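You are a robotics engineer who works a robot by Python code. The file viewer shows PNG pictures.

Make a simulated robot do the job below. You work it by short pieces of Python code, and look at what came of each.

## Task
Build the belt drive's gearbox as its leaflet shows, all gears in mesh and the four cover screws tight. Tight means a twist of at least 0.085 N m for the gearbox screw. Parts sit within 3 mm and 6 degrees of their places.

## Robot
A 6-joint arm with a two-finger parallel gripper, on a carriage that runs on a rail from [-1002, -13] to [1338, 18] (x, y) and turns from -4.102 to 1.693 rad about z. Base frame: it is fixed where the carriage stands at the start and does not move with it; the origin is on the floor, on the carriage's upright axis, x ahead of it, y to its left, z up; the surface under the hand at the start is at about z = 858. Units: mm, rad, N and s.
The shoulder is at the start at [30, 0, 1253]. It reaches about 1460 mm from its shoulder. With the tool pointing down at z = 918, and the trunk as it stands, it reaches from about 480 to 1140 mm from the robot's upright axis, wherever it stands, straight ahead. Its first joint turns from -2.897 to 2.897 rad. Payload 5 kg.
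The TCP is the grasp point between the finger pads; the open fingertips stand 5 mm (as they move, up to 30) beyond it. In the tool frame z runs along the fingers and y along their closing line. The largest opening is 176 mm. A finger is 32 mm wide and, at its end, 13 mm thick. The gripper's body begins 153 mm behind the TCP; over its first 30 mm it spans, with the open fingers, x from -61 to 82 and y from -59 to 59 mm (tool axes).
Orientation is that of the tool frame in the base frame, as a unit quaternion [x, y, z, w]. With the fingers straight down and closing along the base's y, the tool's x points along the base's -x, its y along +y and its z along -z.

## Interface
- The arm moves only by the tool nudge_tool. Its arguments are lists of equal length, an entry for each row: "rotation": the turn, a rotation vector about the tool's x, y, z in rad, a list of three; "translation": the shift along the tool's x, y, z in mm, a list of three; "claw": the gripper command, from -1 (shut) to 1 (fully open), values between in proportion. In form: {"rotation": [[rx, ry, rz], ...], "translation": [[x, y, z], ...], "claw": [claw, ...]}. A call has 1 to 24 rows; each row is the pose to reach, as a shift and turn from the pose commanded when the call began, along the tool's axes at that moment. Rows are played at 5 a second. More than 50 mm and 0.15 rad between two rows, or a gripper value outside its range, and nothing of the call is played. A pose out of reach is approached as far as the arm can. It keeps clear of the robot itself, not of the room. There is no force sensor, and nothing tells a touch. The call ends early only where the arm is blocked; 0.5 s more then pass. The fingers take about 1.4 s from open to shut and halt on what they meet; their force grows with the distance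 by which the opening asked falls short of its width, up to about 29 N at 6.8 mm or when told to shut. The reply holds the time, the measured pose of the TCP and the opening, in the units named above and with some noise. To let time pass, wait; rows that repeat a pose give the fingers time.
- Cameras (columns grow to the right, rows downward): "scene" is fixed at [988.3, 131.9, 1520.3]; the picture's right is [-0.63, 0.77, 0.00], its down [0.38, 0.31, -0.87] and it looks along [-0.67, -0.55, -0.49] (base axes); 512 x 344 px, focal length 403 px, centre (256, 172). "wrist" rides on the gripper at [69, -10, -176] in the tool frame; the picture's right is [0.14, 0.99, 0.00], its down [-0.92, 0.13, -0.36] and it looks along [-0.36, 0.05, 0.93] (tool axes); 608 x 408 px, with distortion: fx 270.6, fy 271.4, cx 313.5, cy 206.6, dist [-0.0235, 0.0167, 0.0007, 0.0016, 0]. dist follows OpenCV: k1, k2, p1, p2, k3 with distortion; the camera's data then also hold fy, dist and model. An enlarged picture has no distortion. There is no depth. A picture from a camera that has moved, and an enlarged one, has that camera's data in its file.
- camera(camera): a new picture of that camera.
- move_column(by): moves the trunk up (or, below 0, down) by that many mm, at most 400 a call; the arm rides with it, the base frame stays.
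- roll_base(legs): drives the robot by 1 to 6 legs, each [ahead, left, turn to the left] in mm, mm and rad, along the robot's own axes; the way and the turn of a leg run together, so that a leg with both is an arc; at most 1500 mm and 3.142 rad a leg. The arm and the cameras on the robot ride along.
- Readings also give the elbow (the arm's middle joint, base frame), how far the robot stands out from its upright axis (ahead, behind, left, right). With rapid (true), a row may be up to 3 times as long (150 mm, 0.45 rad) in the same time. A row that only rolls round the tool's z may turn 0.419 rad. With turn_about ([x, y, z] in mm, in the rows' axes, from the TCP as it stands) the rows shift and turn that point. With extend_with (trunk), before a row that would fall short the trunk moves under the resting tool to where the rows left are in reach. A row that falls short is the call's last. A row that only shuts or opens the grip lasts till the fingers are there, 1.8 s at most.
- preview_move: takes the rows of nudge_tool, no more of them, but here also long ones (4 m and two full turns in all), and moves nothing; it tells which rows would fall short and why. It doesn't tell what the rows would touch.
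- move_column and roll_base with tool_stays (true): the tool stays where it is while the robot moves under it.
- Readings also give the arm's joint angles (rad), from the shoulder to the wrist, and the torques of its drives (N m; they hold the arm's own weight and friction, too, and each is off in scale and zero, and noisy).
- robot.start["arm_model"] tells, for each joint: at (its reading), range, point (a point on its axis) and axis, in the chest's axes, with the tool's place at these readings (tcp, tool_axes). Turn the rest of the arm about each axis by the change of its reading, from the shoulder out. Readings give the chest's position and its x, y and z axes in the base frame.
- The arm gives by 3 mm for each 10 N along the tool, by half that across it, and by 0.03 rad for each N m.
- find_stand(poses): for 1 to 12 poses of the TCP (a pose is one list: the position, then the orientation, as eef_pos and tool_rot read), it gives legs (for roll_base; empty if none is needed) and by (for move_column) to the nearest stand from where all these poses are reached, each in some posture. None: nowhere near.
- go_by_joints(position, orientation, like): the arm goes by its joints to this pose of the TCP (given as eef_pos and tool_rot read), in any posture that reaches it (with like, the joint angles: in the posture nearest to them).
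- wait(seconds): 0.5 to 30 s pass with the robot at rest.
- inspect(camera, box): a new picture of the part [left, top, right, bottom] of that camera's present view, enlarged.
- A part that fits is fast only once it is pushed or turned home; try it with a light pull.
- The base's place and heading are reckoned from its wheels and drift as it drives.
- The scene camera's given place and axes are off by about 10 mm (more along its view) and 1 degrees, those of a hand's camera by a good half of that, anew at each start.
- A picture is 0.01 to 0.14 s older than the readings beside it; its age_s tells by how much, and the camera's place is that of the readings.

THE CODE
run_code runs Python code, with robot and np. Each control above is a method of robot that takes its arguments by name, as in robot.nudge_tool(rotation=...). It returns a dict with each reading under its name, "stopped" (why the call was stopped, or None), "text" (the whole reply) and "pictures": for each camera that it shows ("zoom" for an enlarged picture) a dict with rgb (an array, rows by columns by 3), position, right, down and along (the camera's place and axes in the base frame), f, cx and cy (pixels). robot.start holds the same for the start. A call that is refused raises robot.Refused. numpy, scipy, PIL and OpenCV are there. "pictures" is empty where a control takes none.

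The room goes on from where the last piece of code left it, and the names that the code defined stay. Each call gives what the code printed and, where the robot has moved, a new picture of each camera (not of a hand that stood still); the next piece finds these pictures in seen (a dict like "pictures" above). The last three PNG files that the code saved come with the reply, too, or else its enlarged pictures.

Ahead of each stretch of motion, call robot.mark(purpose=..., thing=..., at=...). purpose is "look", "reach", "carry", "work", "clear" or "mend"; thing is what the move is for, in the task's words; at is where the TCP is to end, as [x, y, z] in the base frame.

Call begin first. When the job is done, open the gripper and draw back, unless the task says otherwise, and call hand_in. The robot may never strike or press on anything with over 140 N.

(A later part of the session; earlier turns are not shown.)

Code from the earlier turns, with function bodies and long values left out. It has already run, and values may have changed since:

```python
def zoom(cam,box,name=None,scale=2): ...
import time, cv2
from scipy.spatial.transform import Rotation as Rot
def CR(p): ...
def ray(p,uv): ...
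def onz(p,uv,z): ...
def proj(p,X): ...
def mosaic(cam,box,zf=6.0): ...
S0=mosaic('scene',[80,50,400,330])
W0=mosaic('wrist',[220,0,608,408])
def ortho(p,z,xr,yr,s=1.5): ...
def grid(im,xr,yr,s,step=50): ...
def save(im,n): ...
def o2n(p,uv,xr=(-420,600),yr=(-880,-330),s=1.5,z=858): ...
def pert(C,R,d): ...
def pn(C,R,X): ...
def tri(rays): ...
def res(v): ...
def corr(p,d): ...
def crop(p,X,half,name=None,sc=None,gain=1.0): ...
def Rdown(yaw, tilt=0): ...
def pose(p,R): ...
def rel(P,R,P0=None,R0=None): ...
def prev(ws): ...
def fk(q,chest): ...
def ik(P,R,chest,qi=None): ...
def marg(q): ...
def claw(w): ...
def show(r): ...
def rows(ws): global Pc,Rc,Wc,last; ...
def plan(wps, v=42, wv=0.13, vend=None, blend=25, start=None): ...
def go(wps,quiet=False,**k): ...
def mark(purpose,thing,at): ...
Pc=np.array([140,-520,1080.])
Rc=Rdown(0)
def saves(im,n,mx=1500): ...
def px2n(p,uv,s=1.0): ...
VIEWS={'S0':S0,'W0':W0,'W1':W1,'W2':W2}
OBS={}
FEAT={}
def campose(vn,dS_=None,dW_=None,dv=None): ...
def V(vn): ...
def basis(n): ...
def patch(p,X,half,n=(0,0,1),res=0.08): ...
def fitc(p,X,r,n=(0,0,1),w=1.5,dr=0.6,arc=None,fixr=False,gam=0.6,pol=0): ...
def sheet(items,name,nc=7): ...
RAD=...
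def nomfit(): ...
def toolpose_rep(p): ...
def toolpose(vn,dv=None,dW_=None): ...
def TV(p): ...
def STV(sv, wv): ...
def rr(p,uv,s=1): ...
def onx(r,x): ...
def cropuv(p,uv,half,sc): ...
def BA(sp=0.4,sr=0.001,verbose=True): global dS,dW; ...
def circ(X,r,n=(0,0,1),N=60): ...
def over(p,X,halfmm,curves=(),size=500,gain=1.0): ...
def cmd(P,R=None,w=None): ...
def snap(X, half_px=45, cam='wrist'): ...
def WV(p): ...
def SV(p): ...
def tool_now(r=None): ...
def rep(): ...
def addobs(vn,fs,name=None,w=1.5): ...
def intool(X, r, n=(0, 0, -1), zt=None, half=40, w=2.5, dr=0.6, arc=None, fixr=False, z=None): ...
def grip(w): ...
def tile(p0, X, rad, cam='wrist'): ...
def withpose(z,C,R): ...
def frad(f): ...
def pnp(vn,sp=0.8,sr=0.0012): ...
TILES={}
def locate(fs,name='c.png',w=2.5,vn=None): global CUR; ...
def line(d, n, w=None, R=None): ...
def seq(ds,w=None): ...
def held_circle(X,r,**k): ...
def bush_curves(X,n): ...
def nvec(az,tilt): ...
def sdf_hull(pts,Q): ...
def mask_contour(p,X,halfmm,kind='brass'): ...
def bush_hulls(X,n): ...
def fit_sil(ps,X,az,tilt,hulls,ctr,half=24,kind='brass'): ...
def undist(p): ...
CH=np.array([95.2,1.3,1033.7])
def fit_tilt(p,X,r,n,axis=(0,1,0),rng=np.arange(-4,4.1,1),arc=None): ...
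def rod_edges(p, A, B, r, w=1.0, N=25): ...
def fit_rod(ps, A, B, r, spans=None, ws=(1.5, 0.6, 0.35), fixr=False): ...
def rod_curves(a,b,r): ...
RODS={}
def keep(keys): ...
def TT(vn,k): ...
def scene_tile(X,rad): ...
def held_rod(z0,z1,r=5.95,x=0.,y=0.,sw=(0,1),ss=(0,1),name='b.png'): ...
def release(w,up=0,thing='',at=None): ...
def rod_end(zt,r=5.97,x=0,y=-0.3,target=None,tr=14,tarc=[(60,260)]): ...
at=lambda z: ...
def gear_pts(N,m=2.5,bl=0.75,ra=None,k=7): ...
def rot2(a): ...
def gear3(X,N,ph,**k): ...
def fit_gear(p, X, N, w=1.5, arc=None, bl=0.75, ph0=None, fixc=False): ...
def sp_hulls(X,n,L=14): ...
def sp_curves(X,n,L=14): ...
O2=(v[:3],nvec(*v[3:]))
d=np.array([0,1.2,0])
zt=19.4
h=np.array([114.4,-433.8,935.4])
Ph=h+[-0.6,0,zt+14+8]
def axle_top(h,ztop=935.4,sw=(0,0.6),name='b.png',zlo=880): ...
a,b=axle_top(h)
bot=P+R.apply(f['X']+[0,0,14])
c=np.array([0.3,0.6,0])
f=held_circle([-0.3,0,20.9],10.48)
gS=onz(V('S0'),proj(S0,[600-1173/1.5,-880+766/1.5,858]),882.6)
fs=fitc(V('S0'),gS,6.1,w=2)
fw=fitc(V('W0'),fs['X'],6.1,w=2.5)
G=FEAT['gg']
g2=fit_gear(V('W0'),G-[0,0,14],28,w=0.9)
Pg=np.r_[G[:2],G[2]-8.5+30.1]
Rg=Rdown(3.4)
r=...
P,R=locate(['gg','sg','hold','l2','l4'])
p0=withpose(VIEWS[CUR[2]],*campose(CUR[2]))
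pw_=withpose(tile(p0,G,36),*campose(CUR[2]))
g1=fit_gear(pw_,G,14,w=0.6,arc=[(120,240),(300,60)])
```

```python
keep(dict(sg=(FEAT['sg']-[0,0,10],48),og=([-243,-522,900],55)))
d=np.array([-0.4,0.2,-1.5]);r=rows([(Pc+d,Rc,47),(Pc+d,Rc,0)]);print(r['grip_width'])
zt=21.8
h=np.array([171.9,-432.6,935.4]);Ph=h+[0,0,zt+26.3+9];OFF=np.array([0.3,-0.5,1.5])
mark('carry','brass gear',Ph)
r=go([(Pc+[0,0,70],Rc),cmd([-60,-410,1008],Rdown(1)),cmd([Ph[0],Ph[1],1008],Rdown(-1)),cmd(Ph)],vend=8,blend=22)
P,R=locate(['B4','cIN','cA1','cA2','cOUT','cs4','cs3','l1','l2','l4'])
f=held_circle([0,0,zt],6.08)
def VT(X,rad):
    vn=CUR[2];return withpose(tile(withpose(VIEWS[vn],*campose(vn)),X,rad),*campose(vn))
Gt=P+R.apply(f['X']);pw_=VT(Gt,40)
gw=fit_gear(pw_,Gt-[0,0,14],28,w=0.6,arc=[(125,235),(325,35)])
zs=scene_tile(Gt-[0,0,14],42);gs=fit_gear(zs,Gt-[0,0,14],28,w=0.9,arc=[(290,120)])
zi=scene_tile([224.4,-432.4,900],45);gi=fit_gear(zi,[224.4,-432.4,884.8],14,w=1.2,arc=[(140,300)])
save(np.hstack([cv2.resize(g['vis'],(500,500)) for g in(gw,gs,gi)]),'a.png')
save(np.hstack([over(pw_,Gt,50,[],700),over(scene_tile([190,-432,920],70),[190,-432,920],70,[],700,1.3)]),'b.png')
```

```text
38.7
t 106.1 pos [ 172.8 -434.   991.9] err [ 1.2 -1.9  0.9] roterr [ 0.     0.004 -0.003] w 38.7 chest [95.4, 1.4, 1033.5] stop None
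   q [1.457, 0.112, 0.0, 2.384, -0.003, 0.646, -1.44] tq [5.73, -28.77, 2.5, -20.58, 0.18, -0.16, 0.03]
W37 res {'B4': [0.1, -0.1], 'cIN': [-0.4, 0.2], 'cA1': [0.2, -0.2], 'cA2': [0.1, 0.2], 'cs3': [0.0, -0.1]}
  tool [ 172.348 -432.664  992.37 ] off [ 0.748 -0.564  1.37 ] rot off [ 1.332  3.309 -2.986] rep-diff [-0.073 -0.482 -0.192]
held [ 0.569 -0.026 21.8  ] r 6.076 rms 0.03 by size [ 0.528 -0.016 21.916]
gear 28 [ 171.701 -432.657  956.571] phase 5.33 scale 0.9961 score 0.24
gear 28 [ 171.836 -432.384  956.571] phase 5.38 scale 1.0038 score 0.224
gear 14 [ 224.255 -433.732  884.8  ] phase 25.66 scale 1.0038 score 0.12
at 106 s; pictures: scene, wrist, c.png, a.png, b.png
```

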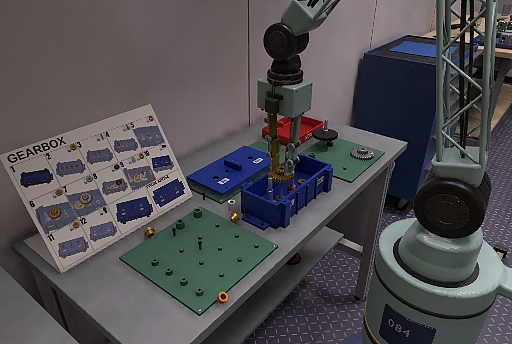

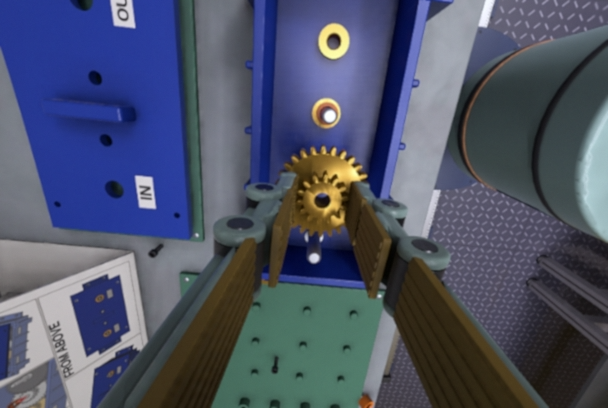

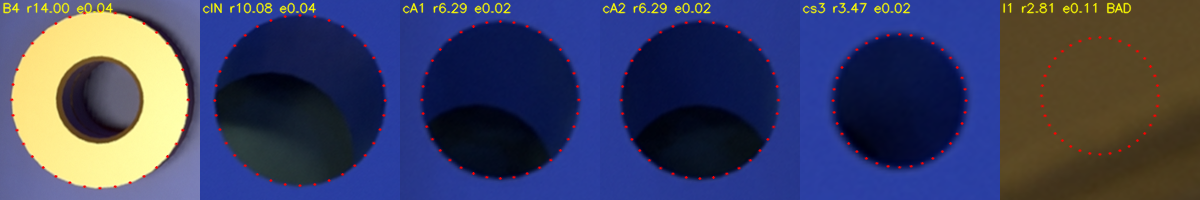

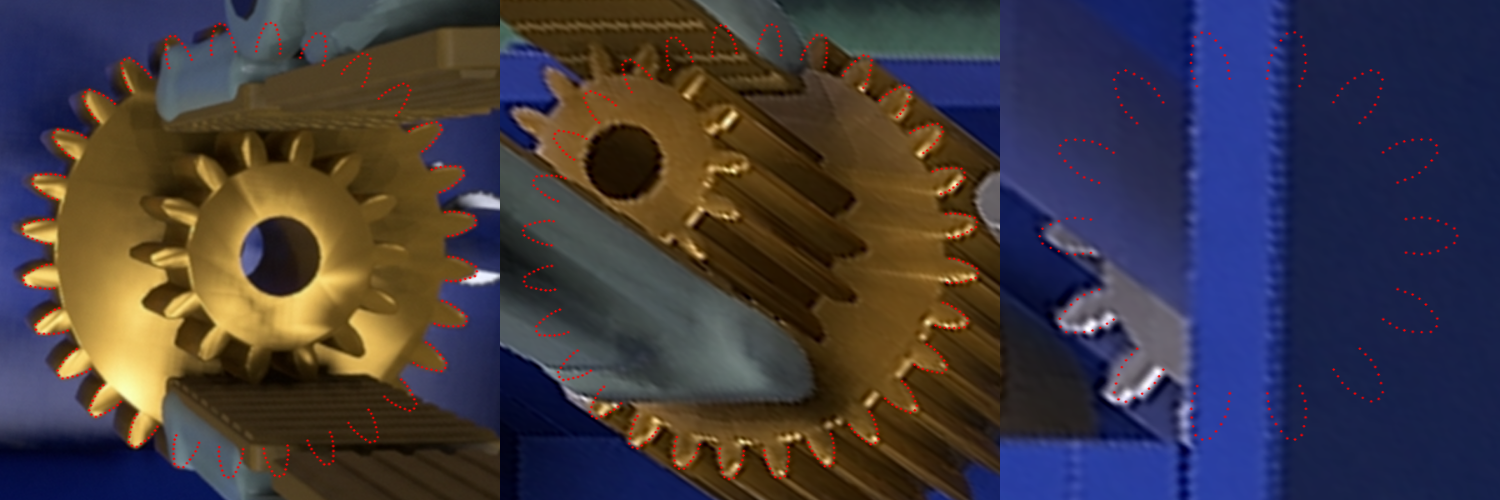

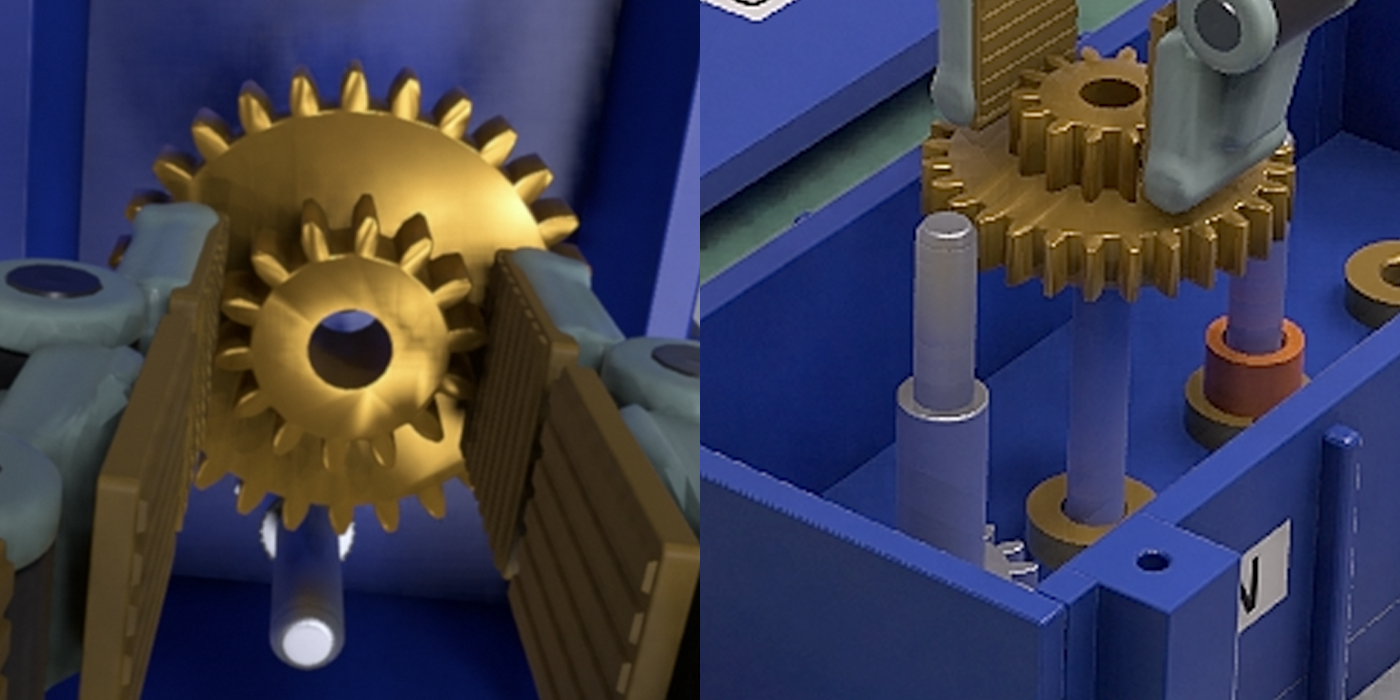

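```python
a,b,_=fit_rod([zi],np.array([171.86,-432.5,878]),np.array([171.86,-432.5,915]),5.97,fixr=True)
gi=fit_gear(zi,[224.4,-432.3,884.8],14,arc=[(135,195)],fixc=True)
mark('work','brass gear',[172.4,-432.6,936])
c=np.array([0.1,0.1,0])
r=rows(seq([c+[0,0,-z] for z in(4,8,12,17,26,38,49,54,56)]));show(r)
P,R=locate(['B4','cIN','cA1','cA2','cs3'],None)
Gt=P+R.apply(f['X']);pw_=VT(Gt+[15,0,-10],42)
gw=fit_gear(pw_,Gt-[0,0,14],28,w=0.6,arc=[(125,235),(335,25)])
gi=fit_gear(pw_,[224.4,-432.3,884.8],14,w=0.9,arc=[(50,130),(230,310)]);print(Gt)
save(np.hstack([cv2.resize(g['vis'],(500,500)) for g in(gw,gi)]),'a.png')
save(np.hstack([over(pw_,Gt+[30,0,-14],40,[],700),over(scene_tile([200,-432,900],50),[200,-432,900],50,[],700,1.3)]),'b.png')
```

```text
rod [ 174.582 -430.438  878.   ] [ 170.973 -432.857  915.   ] r 5.97 med 0.041 lean deg [-5.589 -3.746]
gear 14 [ 224.4 -432.3  884.8] phase 4.91 scale 1.0 score 0.25
t 108.5 pos [ 173.7 -432.   935.3] err [2.  0.  0.3] roterr [ 0.002  0.006 -0.001] w 38.7 chest [95.4, 1.4, 1033.5] stop None
   q [1.456, 0.201, 0.0, 2.445, -0.007, 0.496, -1.435] tq [4.47, -31.4, 2.8, -17.56, 0.13, -0.11, 0.0]
W38 res {'B4': [-0.1, -0.2], 'cIN': [-0.5, -0.2], 'cA1': [0.4, -0.3], 'cA2': [0.1, 0.3], 'cs3': [0.0, 0.5]}
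  tool [ 173.174 -432.683  935.987] off [ 1.474 -0.683  0.987] rot off [ 1.57   3.986 -2.629] rep-diff [-0.687 -0.997  0.467]
gear 28 [ 172.513 -432.676  900.188] phase 5.36 scale 0.9978 score 0.266
gear 14 [ 224.165 -432.752  884.8  ] phase 4.9 scale 0.9934 score 0.303
[ 172.561 -432.707  914.188]
at 108 s; pictures: scene, wrist, a.png, b.png
```

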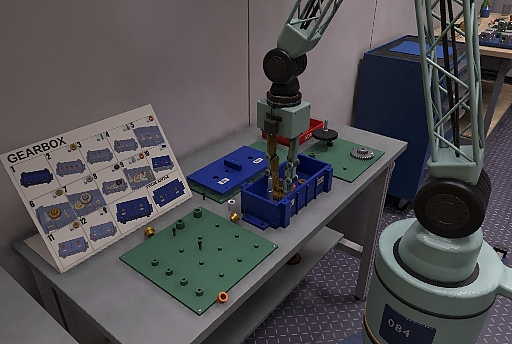

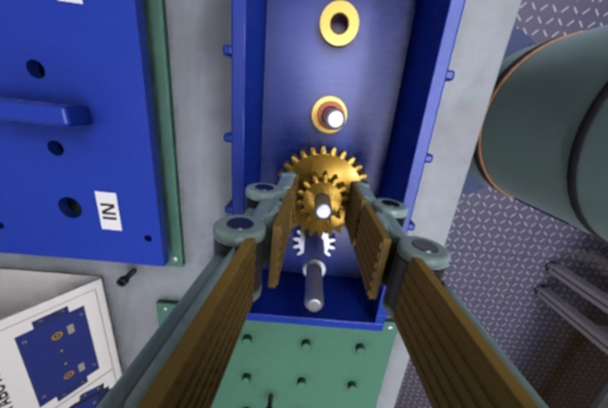

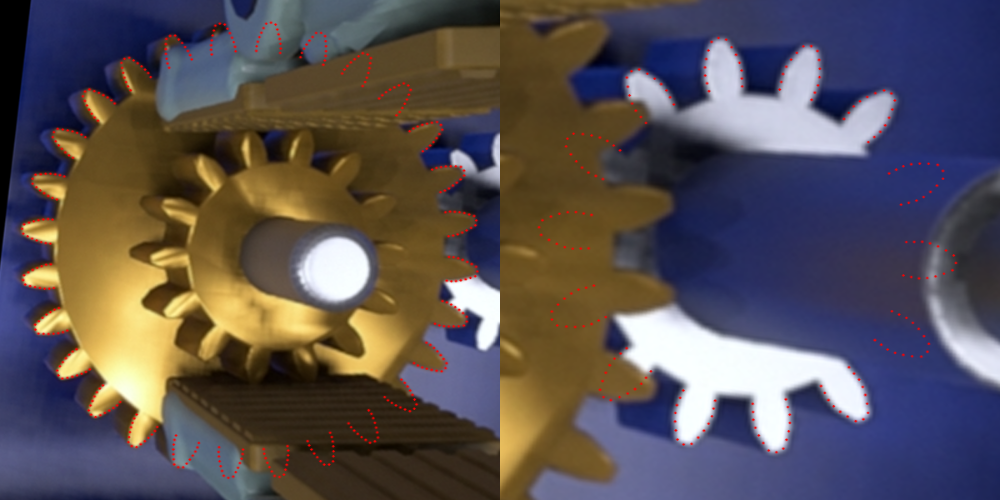

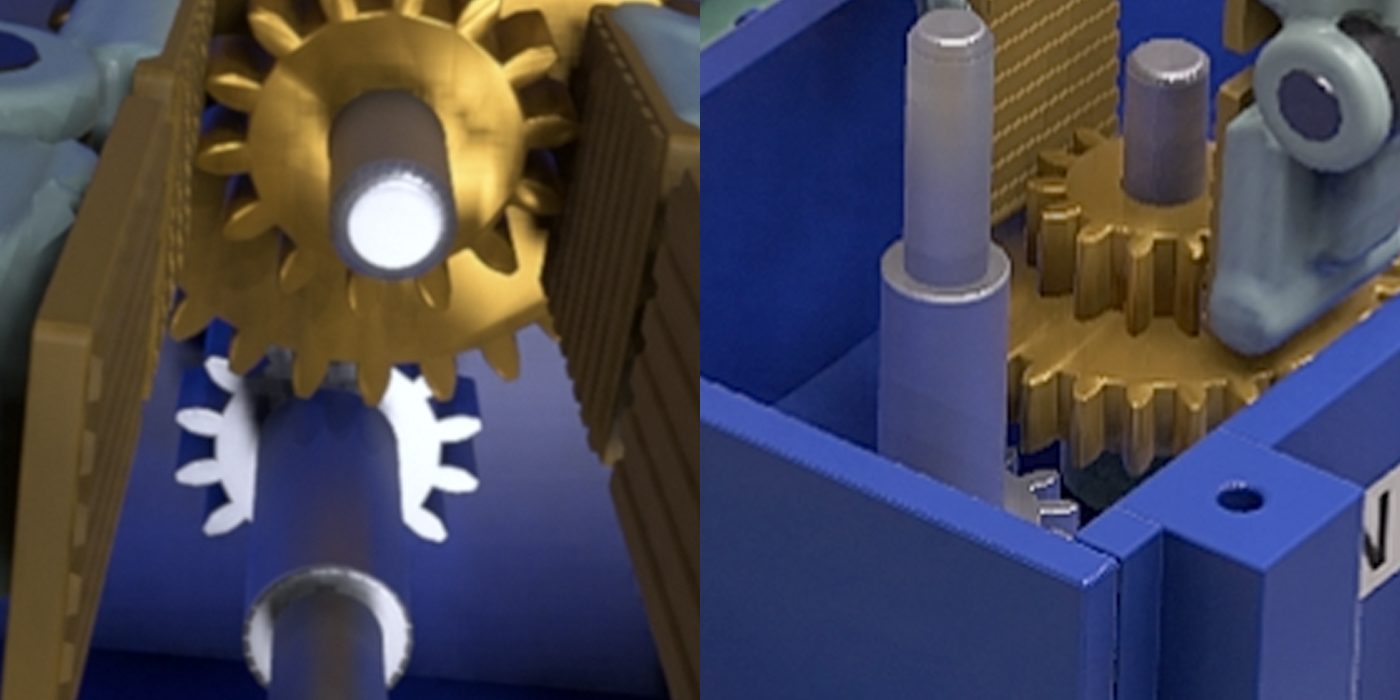

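```python
mark('work','brass gear',[172.4,-432.7,920.5])
c=np.array([-0.8,0,0]);Rn=Rot.from_euler('z',-1.5,degrees=True)*Rc
r=rows([(Pc+c+[0,0,-z],Rn,0) for z in(0.5,2.5,5,8,12,15,17.5)]);show(r)
P,R=locate(['B4','cIN','cA1','cA2','cs3'],None)
Gt=P+R.apply(f['X']);pw_=VT(Gt+[15,0,-10],42)
gw=fit_gear(pw_,Gt-[0,0,14],28,w=0.6,arc=[(125,235),(335,25)])
gi=fit_gear(pw_,[224.4,-432.3,884.8],14,w=0.9,arc=[(50,130),(230,310)]);print(Gt)
save(np.hstack([over(pw_,Gt+[30,0,-14],40,[],700),over(scene_tile([200,-432,900],50),[200,-432,900],50,[],700,1.3)]),'b.png')
```

```text
t 110.2 pos [ 173.3 -433.4  920.2] err [ 2.4 -1.4  2.7] roterr [0.    0.002 0.004] w 38.7 chest [95.4, 1.4, 1033.5] stop None
   q [1.457, 0.227, 0.0, 2.461, -0.005, 0.452, -1.415] tq [4.51, -31.61, 2.73, -15.9, -0.08, -0.19, 0.09]
W39 res {'B4': [0.1, -0.1], 'cIN': [-0.4, 0.3], 'cA1': [0.4, -0.2], 'cA2': [0.1, 0.1], 'cs3': [-0.3, -0.0]}
  tool [ 172.143 -432.914  920.48 ] off [ 1.243 -0.914  2.98 ] rot off [0.41  3.092 2.032] rep-diff [-0.342 -0.678 -0.361]
gear 28 [ 171.596 -432.928  884.681] phase 4.15 scale 1.0009 score 0.268
gear 14 [ 224.234 -432.734  884.8  ] phase 7.06 scale 0.9939 score 0.324
[ 171.549 -432.953  898.681]
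at 110 s; pictures: scene, wrist, b.png
```

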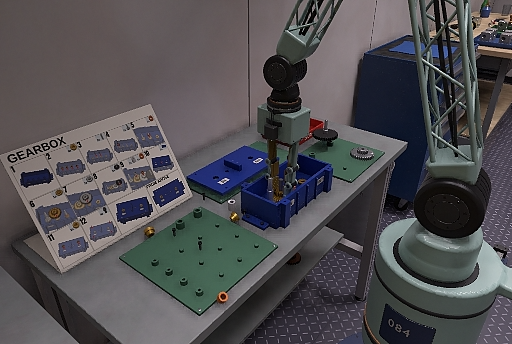

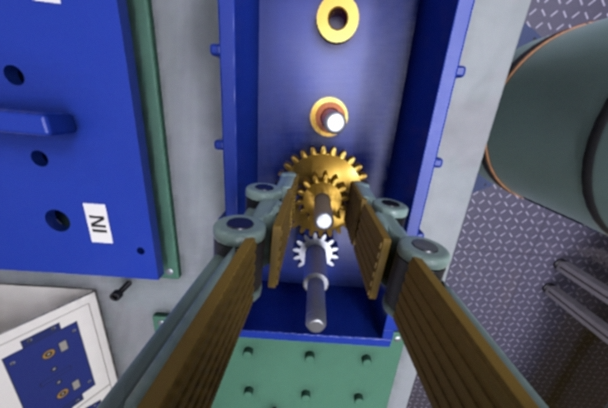

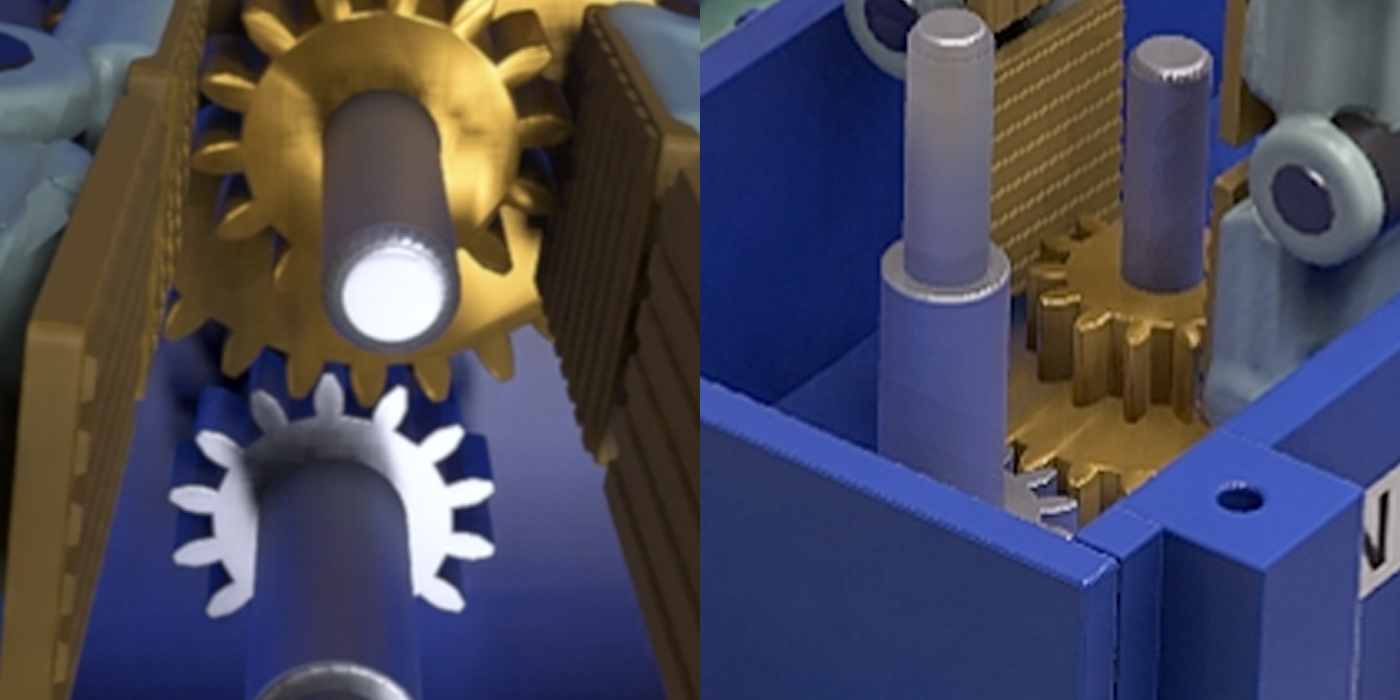

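```python
gp=fit_gear(pw_,Gt,14,w=0.5,arc=[(100,260)])
S_=FEAT['sg'];pz=TT('W36','sg')
s1=fit_gear(V('W0'),S_,14,w=0.6);s2=fit_gear(V('W0'),S_-[0,0,14],32,w=0.6,arc=[(280,110)]);s3=fit_gear(pz,S_-[0,0,14],32,w=0.6,arc=[(280,80)])
save(np.hstack([cv2.resize(g['vis'],(375,375)) for g in(gp,s1,s2,s3)]),'a.png')
```

```text
gear 14 [ 171.461 -432.998  898.681] phase 23.57 scale 0.9818 score 0.251
Traceback (most recent call last):
  File "code71", line 3, in <module>
    S_=FEAT['sg'];pz=TT('W36','sg')
                     ~~^^^^^^^^^^^^
  File "code52", line 7, in TT
    def TT(vn,k): return withpose(TILES[vn,k],*campose(vn))
                                  ~~~~~^^^^^^
KeyError: ('W36', 'sg')
at 110 s; pictures: none, as the robot has not moved
```

```python
S_=FEAT['sg']
s1=fit_gear(V('W0'),S_,14,w=0.6);s2=fit_gear(V('W0'),S_-[0,0,14],32,w=0.6,arc=[(280,110)]);s3=fit_gear(V('S0'),S_-[0,0,14],32,w=0.9)
save(np.hstack([cv2.resize(g['vis'],(375,375)) for g in(gp,s1,s2,s3)]),'a.png')
```

```text
gear 14 [-257.527 -383.813  882.708] phase 0.84 scale 0.9846 score 0.264
gear 32 [-257.506 -383.788  868.708] phase 6.39 scale 0.9942 score 0.28
gear 32 [-256.969 -383.389  868.708] phase 6.37 scale 0.9975 score 0.159
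at 110 s; pictures: a.png
```

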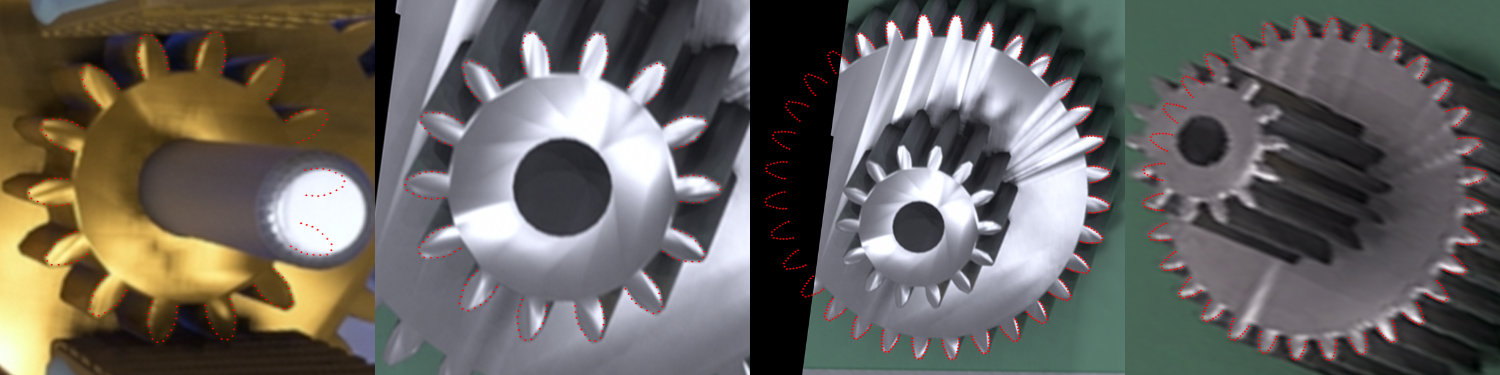

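```python
r=release(45,1.5,'brass gear')
OFF=np.array([0.5,-0.4,2.0]);ROFF=Rot.from_rotvec([0.0,0.0,-0.002])
Pg=np.r_[S_[:2],S_[2]-10+30.1];Rg=Rdown(0.8)
mark('reach','steel gear',Pg)
r=go([cmd([172,-432.9,990],None,45),cmd([-120,-400,990],Rg,54),cmd([Pg[0],Pg[1],950]),cmd(Pg)],vend=6,blend=18)
P,R=locate(['sg','hold','l2','l4'])
pw_=VT(S_,42)
g1=fit_gear(pw_,S_,14,w=0.6,arc=[(120,240),(300,60)]);print(R.inv().apply(g1['X']-P),'yaw',np.degrees(np.arctan2(*(-R.apply([1,0,0]))[[1,0]])))
save(over(pw_,S_,46,[gear3(g1['X'],14,g1['ph'])],700),'b.png')
```

```text
opened 45.2
t 114.8 pos [-255.4 -384.   902.9] err [ 2.654 -0.639  2.092] roterr [0.002 0.004 0.006] w 53.4 chest [95.4, 1.5, 1033.5] stop None
   q [2.344, 0.365, 0.0, 2.269, -0.009, 0.508, -2.358] tq [5.09, -40.87, 2.64, -16.68, 0.08, -0.09, 0.02]
W40 res {'sg': [0.0, -0.1]}
  tool [-255.332 -385.036  902.569] off [ 2.722 -1.675  1.761] rot off [ 2.311 -0.308  3.351] rep-diff [ 0.834 -0.026  0.296]
gear 14 [-257.694 -383.627  882.708] phase 1.04 scale 0.994 score 0.208
[ 2.342  1.409 19.864] yaw 1.1065506355335517
at 115 s; pictures: scene, wrist, c.png, b.png
```

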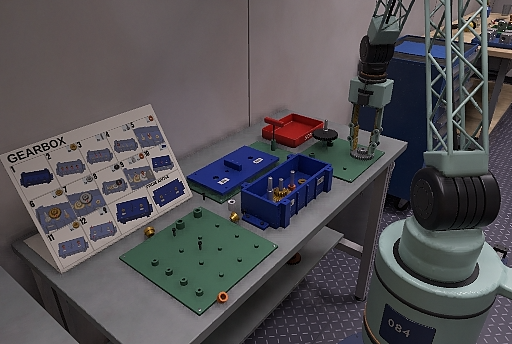

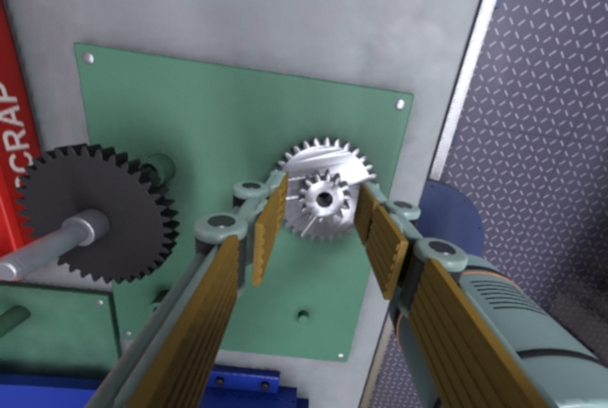

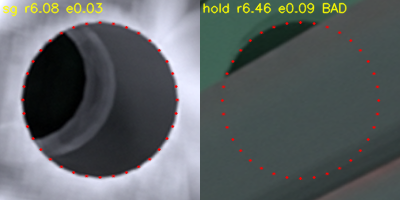

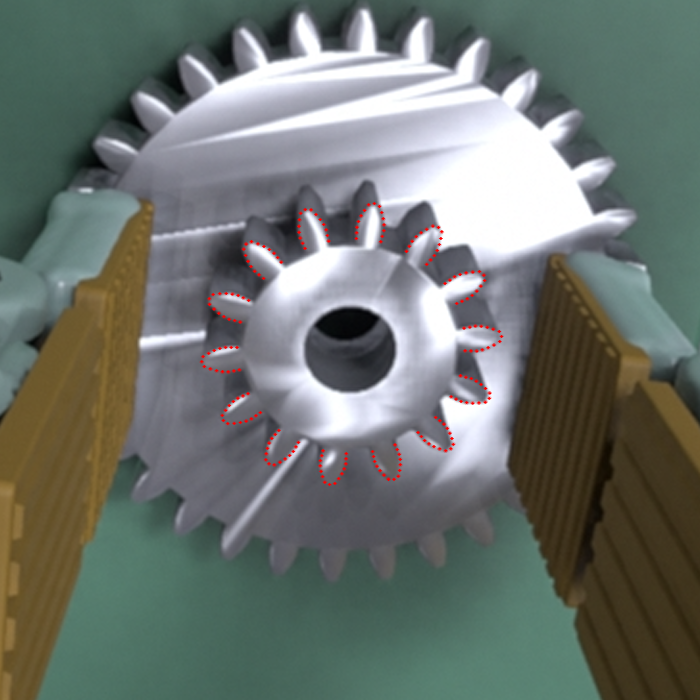

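```python
keep(dict(og=([-243,-522,910],62)))
TILES['W40','m']=mosaic('wrist',[0,30,200,340],zf=4)
d=np.array([-1.8,1.2,0]);r=rows([(Pc+d,Rc,47),(Pc+d,Rc,0)]);print(r['grip_width'])
zt=19.9
h=np.array([114.3,-433.8,935.4]);Ph=h+[0,0,zt+26.3+9];OFF=np.array([0.8,-0.6,1.5]);ROFF=Rot.from_rotvec([0.001,0.003,-0.002])
mark('carry','steel gear',Ph)
r=go([(Pc+[0,0,70],Rc),cmd([-140,-400,1006],Rdown(1.5)),cmd([Ph[0],Ph[1],1006],Rdown(2.15)),cmd(Ph)],vend=8,blend=22)
P,R=locate(['B4','cIN','cA1','cA2','cOUT','cs4','l2','l4'])
f=held_circle([0.5,0,zt],6.08)
Gt=P+R.apply(f['X']);pw_=VT(Gt,45)
gw=fit_gear(pw_,Gt-[0,0,14],32,w=0.6,arc=[(125,235),(330,30)]);print(Gt)
zi=scene_tile([150,-433,905],45);gi=fit_gear(zi,[171.6,-432.9,898.7],14,w=0.9,arc=[(260,180)])
save(np.hstack([cv2.resize(g['vis'],(500,500)) for g in(gw,gi)]),'a.png')
save(np.hstack([over(pw_,Gt,50,[],700),over(zi,[150,-433,905],55,[circ([114.3,-433.8,z],6) for z in(890,905,920)],700,1.3)]),'b.png')
```

```text
38.7
t 119.0 pos [ 115.5 -433.7  988.1] err [ 2.  -0.5 -1. ] roterr [0.001 0.003 0.002] w 38.7 chest [95.4, 1.3, 1033.4] stop None
   q [1.59, 0.117, 0.0, 2.388, 0.002, 0.639, -1.635] tq [4.36, -30.42, 2.66, -20.44, 0.12, -0.03, -0.02]
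W41 res {'B4': [0.2, -0.2], 'cIN': [-0.5, 0.7], 'cA1': [0.1, -0.4], 'cA2': [0.1, 0.3], 'cOUT': [0.3, -0.2], 'cs4': [-0.0, 0.2], 'l2': [-0.2, -0.2], 'l4': [-0.3, -0.3]}
  tool [ 115.635 -434.298  988.894] off [ 2.135 -1.098 -0.206] rot off [3.941 1.002 2.002] rep-diff [ 0.927  0.278 -1.31 ]
held [ 0.985 -0.04  19.9  ] r 6.07 rms 0.022 by size [ 0.877 -0.015 20.206]
gear 32 [ 114.698 -434.257  954.992] phase 7.72 scale 0.9948 score 0.225
[ 114.692 -434.32   968.992]
gear 14 [ 171.61  -432.707  898.7  ] phase 23.42 scale 0.9973 score 0.211
at 119 s; pictures: scene, wrist, c.png, a.png, b.png
```

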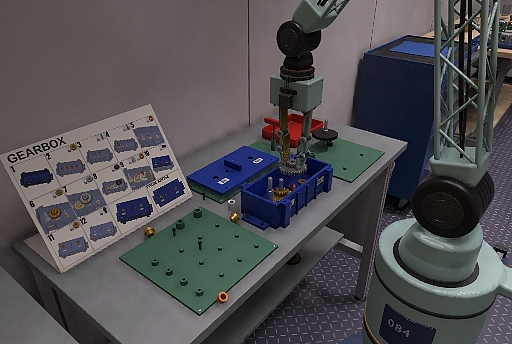

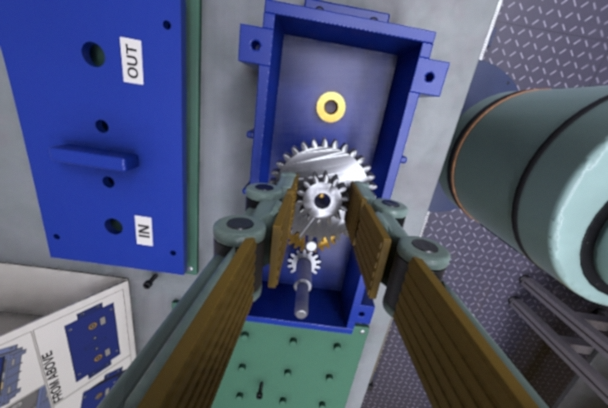

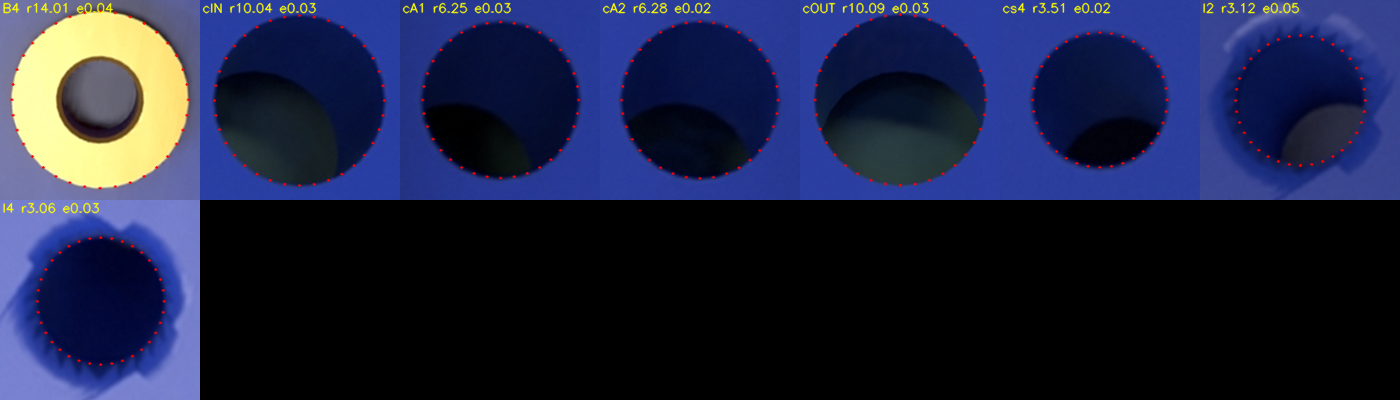

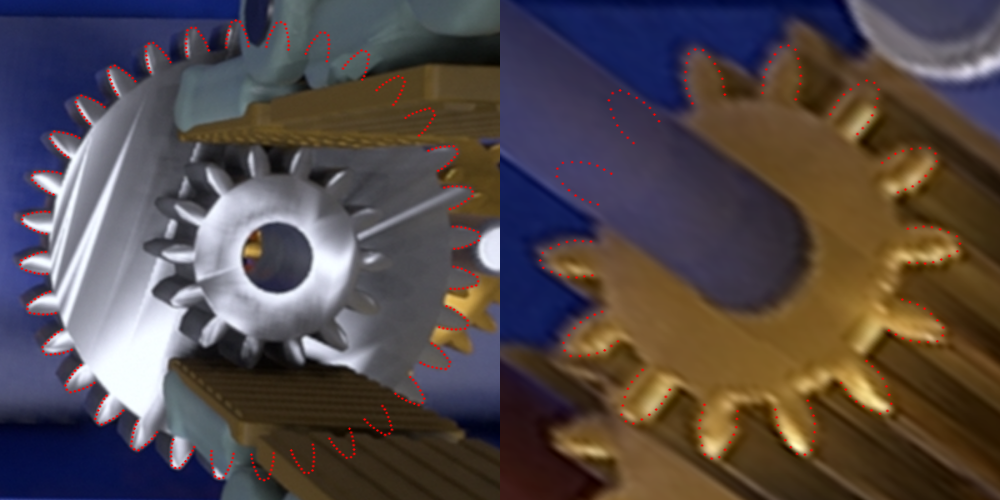

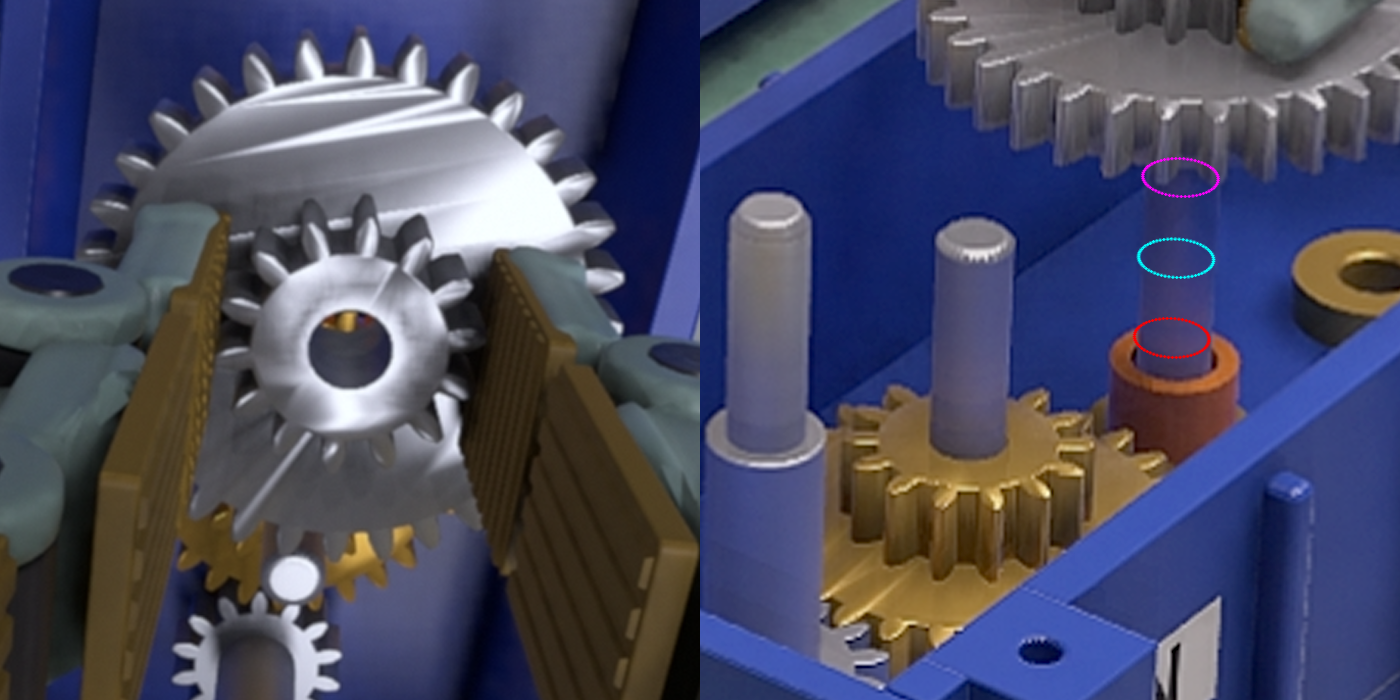

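```python
def meshErr(Xa,pha,Na,Xb,phb,Nb):
    al=np.degrees(np.arctan2(Xb[1]-Xa[1],Xb[0]-Xa[0]));s=((pha-al)/(360/Na)+(phb-al-180)/(360/Nb))%1-0.5
    print('centre distance',round(np.hypot(*(Xb-Xa)[:2]),2),'out of step mm',round(s*7.854,2),'turn a by',round(-s*360/Na,2));return -s*360/Na
mark('work','steel gear',[115,-433.6,948])
c=np.array([-0.3,0.7,0])
r=rows(seq([c+[0,0,-z] for z in(3,7,11,16,24,33,39,41)]));show(r)
P,R=locate(['B4','cA1','cA2','cOUT','cs4','l2','l4'],None)
Gt=P+R.apply(f['X']);pw_=VT(Gt+[15,0,-10],45)
gw=fit_gear(pw_,Gt-[0,0,14],32,w=0.6,arc=[(125,235),(335,25)])
gi=fit_gear(scene_tile([171.6,-432.9,898.7],25),[171.6,-432.9,898.7],14,w=0.6,arc=[(260,130)])
gi2=fit_gear(pw_,[171.6,-432.9,898.7],14,w=0.6,arc=[(50,110),(250,310)]);print(Gt)
meshErr(gw['X'],gw['ph'],32,gi['X'],gi['ph'],14);meshErr(gw['X'],gw['ph'],32,gi2['X'],gi2['ph'],14)
save(np.hstack([cv2.resize(g['vis'],(500,500)) for g in(gw,gi,gi2)]),'a.png')
```

```text
t 121.1 pos [ 115.1 -434.   948.6] err [ 1.9 -1.5  0.5] roterr [0.001 0.003 0.002] w 38.7 chest [95.4, 1.3, 1033.5] stop None
   q [1.592, 0.176, 0.0, 2.433, 0.0, 0.532, -1.635] tq [5.45, -31.71, 2.45, -19.09, 0.08, -0.15, -0.04]
W42 res {'B4': [0.3, -0.1], 'cA1': [-0.2, -0.2], 'cA2': [-0.4, 0.2], 'cOUT': [0.1, -0.2], 'cs4': [0.2, 0.5], 'l2': [0.1, -0.1], 'l4': [-0.2, -0.3]}
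  tool [ 114.862 -433.915  949.884] off [ 1.662 -1.415  1.784] rot off [1.368 1.731 2.3  ] rep-diff [-0.163 -0.212 -0.678]
gear 32 [ 113.94  -433.981  915.982] phase 7.75 scale 0.9963 score 0.261
gear 14 [ 171.589 -432.618  898.7  ] phase 23.09 scale 1.0004 score 0.205
gear 14 [ 171.365 -432.853  898.7  ] phase 23.76 scale 0.9977 score 0.218
[ 113.905 -433.989  929.982]
centre distance 57.66 out of step mm -0.68 turn a by 0.97
centre distance 57.44 out of step mm -0.24 turn a by 0.35
at 121 s; pictures: scene, wrist, a.png
```

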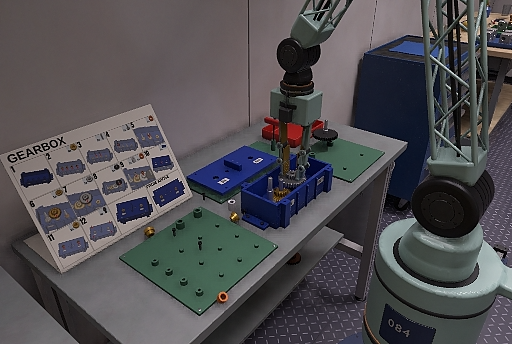

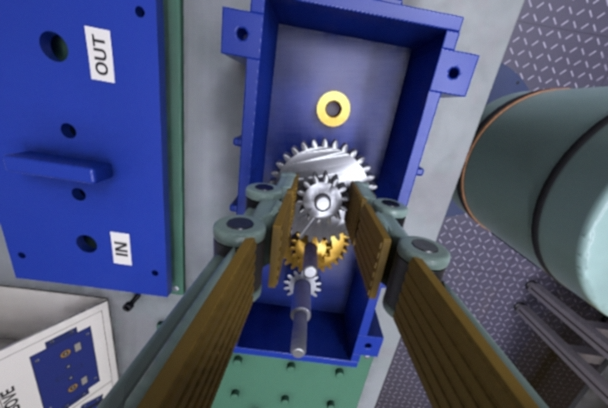

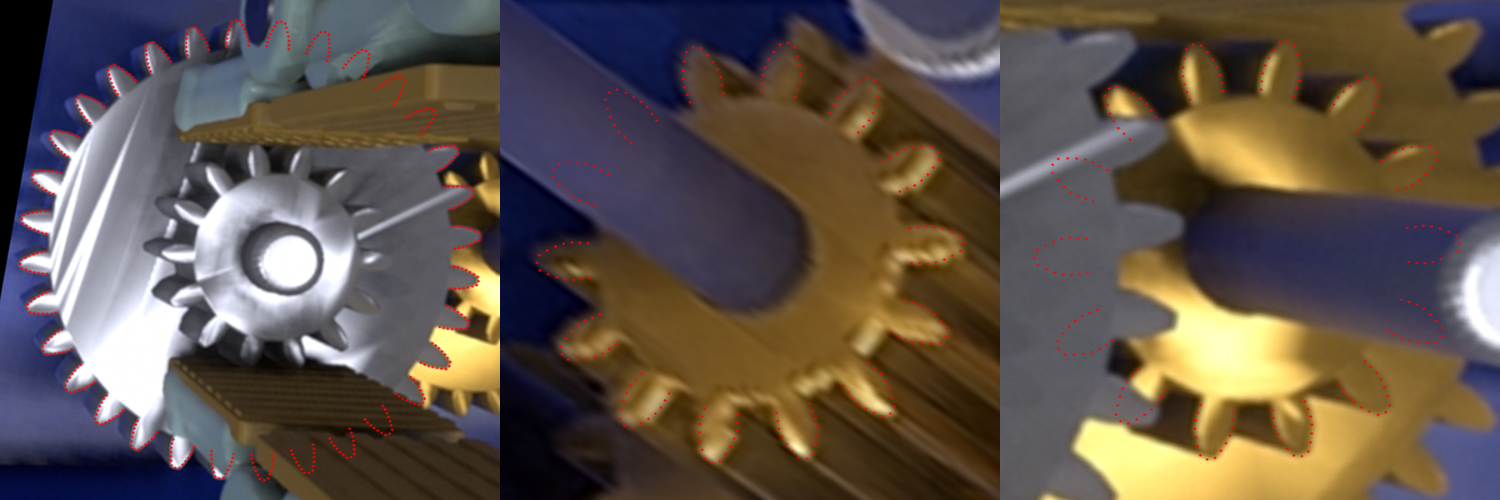

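```python
mark('work','steel gear',[115.2,-433.7,931.6])
c=np.array([0.2,0.25,0]);Rn=Rot.from_euler('z',0.15,degrees=True)*Rc
r=rows([(Pc+c+[0,0,-z],Rn,0) for z in(2,5,8,12,16,20)]);show(r)
P,R=locate(['B4','cA1','cA2','cOUT','cs4','l2','l4'],None)
Gt=P+R.apply(f['X']);pw_=VT(Gt+[15,0,-10],45);print(Gt)
gw=fit_gear(pw_,Gt-[0,0,14],32,w=0.6,arc=[(125,235),(335,25)]);sp=fit_gear(pw_,Gt,14,w=0.5,arc=[(100,260)])
save(over(pw_,Gt+[25,0,-14],45,[],600),'b.png')
# output shaft
pm=TT('W40','m');ps=[V('S0'),V('W0'),pm]
X=tri([(Cs_,Rs_@np.r_[n_,1]) for (Cs_,Rs_),n_ in[(campose('W0'),o2n(W0,(1314,617))),(campose('S0'),np.array([(300+317/1024*85-256)/403.4,(115+58/688*57-172)/403.4]))]]);print(X)
a,b,r_=fit_rod(ps,np.r_[X[:2],X[2]-32],np.r_[X[:2],X[2]-3],6);RODS['out']=(a,b);O=np.r_[b[:2],X[2]]
cv=[circ(O-[0,0,1.2],6),circ(O-[0,0,38.5],9),circ(O-[0,0,53],47.3),circ(O-[0,0,65],47.3),circ(np.r_[O[:2],856.4],6)]
save(np.hstack([over(p,O-[0,0,50],70,cv,500,1.3) for p in ps]),'a.png')
```

```text
t 122.5 pos [ 115.  -433.6  931.3] err [ 1.6  -1.35  3.2 ] roterr [ 0.001  0.005 -0.   ] w 38.7 chest [95.4, 1.4, 1033.6] stop None
   q [1.59, 0.206, 0.0, 2.452, -0.003, 0.487, -1.632] tq [4.94, -30.93, 2.71, -15.57, -0.04, -0.18, -0.05]
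W43 res {'B4': [0.1, 0.1], 'cA1': [-0.1, 0.1], 'cA2': [-0.5, -0.2], 'cOUT': [0.5, 0.2], 'l2': [-0.2, -0.2], 'l4': [-0.0, -0.1]}
  tool [ 114.761 -433.443  932.271] off [ 1.361 -1.193  4.171] rot off [ 2.744  2.669 -0.617] rep-diff [ 0.044  1.031 -0.501]
[ 113.785 -433.489  912.37 ]
gear 32 [ 113.883 -433.424  898.37 ] phase 7.77 scale 0.9998 score 0.259
gear 14 [ 113.574 -433.433  912.37 ] phase 2.16 scale 0.9961 score 0.25
[-231.759 -526.618  965.143]
rod [-231.558 -526.486  933.143] [-231.557 -526.506  962.143] r 5.93 med 0.023 lean deg [ 0.001 -0.04 ]
at 123 s; pictures: scene, wrist, b.png, a.png
```

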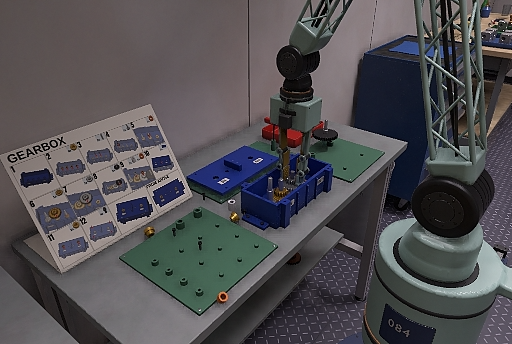

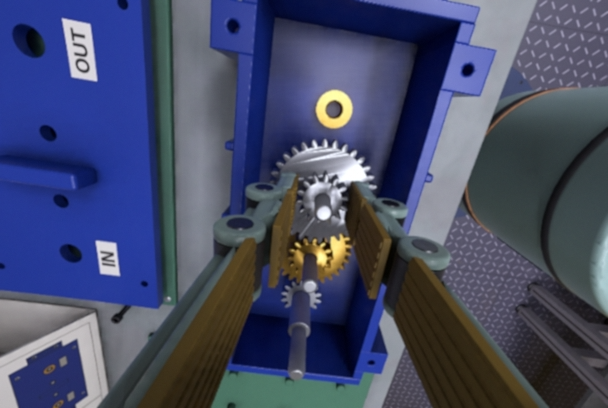

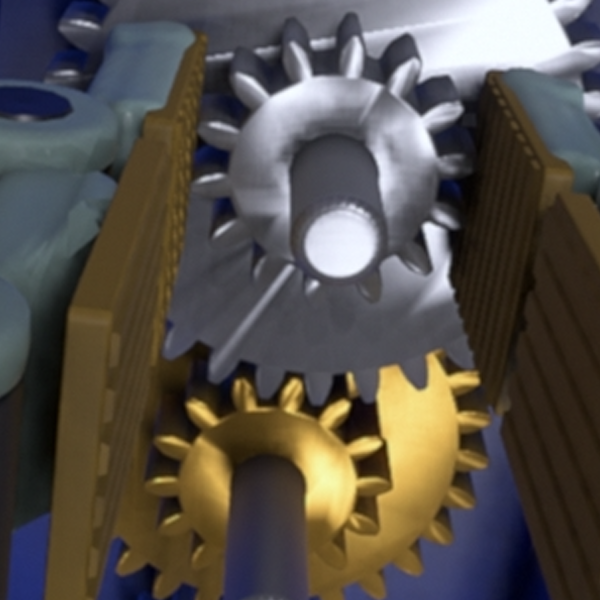

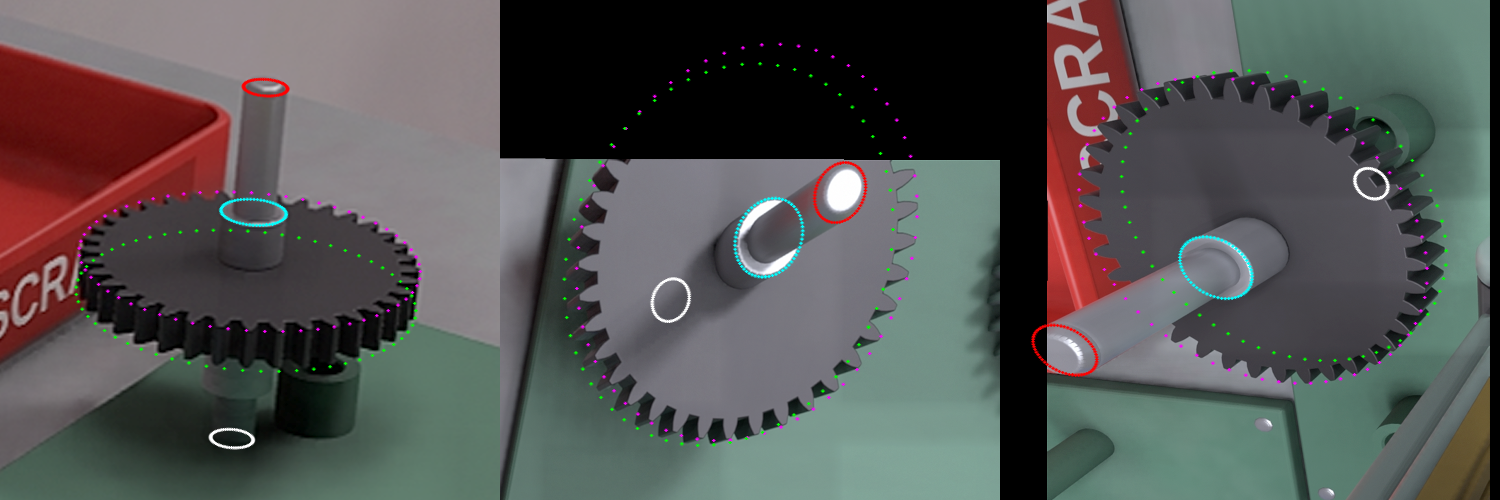

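```python
o1=fit_gear(pm,np.r_[O[:2],912.5],36,w=0.9,arc=[(0,250)]);o2=fit_gear(V('W0'),np.r_[O[:2],912.5],36,w=0.9,arc=[(265,100)])
save(np.hstack([o1['vis'],o2['vis']]),'a.png')
r=release(47,2,'steel gear')
OFF=np.array([1.8,-1.0,1.5]);ROFF=Rot.from_rotvec([0.002,0.001,0.001])
yaw=((o1['ph']-5.44)+5)%10-5;print(yaw)
Pg=np.r_[O[:2],967.5];Rg=Rdown(yaw)
mark('reach','output shaft',Pg)
r=go([cmd([114.3,-433.6,1015],None,47),cmd([-60,-475,1020],Rg,30),cmd([Pg[0],Pg[1],1018]),cmd(Pg)],vend=6,blend=15)
P,R=locate(['hold','cOUT','cA2','cs4','cs2','l2','l4'])
b=O-[0,0,1.2];print(R.inv().apply(b-P))
pw_=VT(O-[0,0,40],52);o3=fit_gear(pw_,np.r_[O[:2],912.5],36,w=1.2,arc=[(110,250)])
save(over(pw_,O-[0,0,30],50,[circ(b,6),circ(O-[0,0,39],9),gear3(o3['X'],36,o3['ph'])],700),'b.png')
```

```text
gear 36 [-231.603 -526.365  912.5  ] phase 0.98 scale 1.0009 score 0.226
gear 36 [-231.728 -526.443  912.5  ] phase 1.06 scale 0.9941 score 0.261
opened 47.1
-4.4574684012828225
t 126.6 pos [-230.5 -527.   966.3] err [ 2.857 -1.494  0.3  ] roterr [0.004 0.001 0.005] w 30.4 chest [95.4, 1.4, 1033.5] stop None
   q [2.161, 0.389, 0.0, 2.016, -0.002, 0.738, -2.087] tq [5.05, -46.67, 2.91, -19.65, 0.11, -0.05, -0.02]
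W44 res {'hold': [-0.1, -0.3], 'cs4': [0.1, 0.2]}
  tool [-230.98  -526.728  966.202] off [ 2.377 -1.222  0.202] rot off [ 2.712 -1.126  1.979] rep-diff [-0.919 -0.325 -1.033]
[0.597 0.175 2.258]
gear 36 [-231.283 -526.26   912.5  ] phase 0.96 scale 0.9996 score 0.156
at 127 s; pictures: scene, wrist, a.png, c.png, b.png
```

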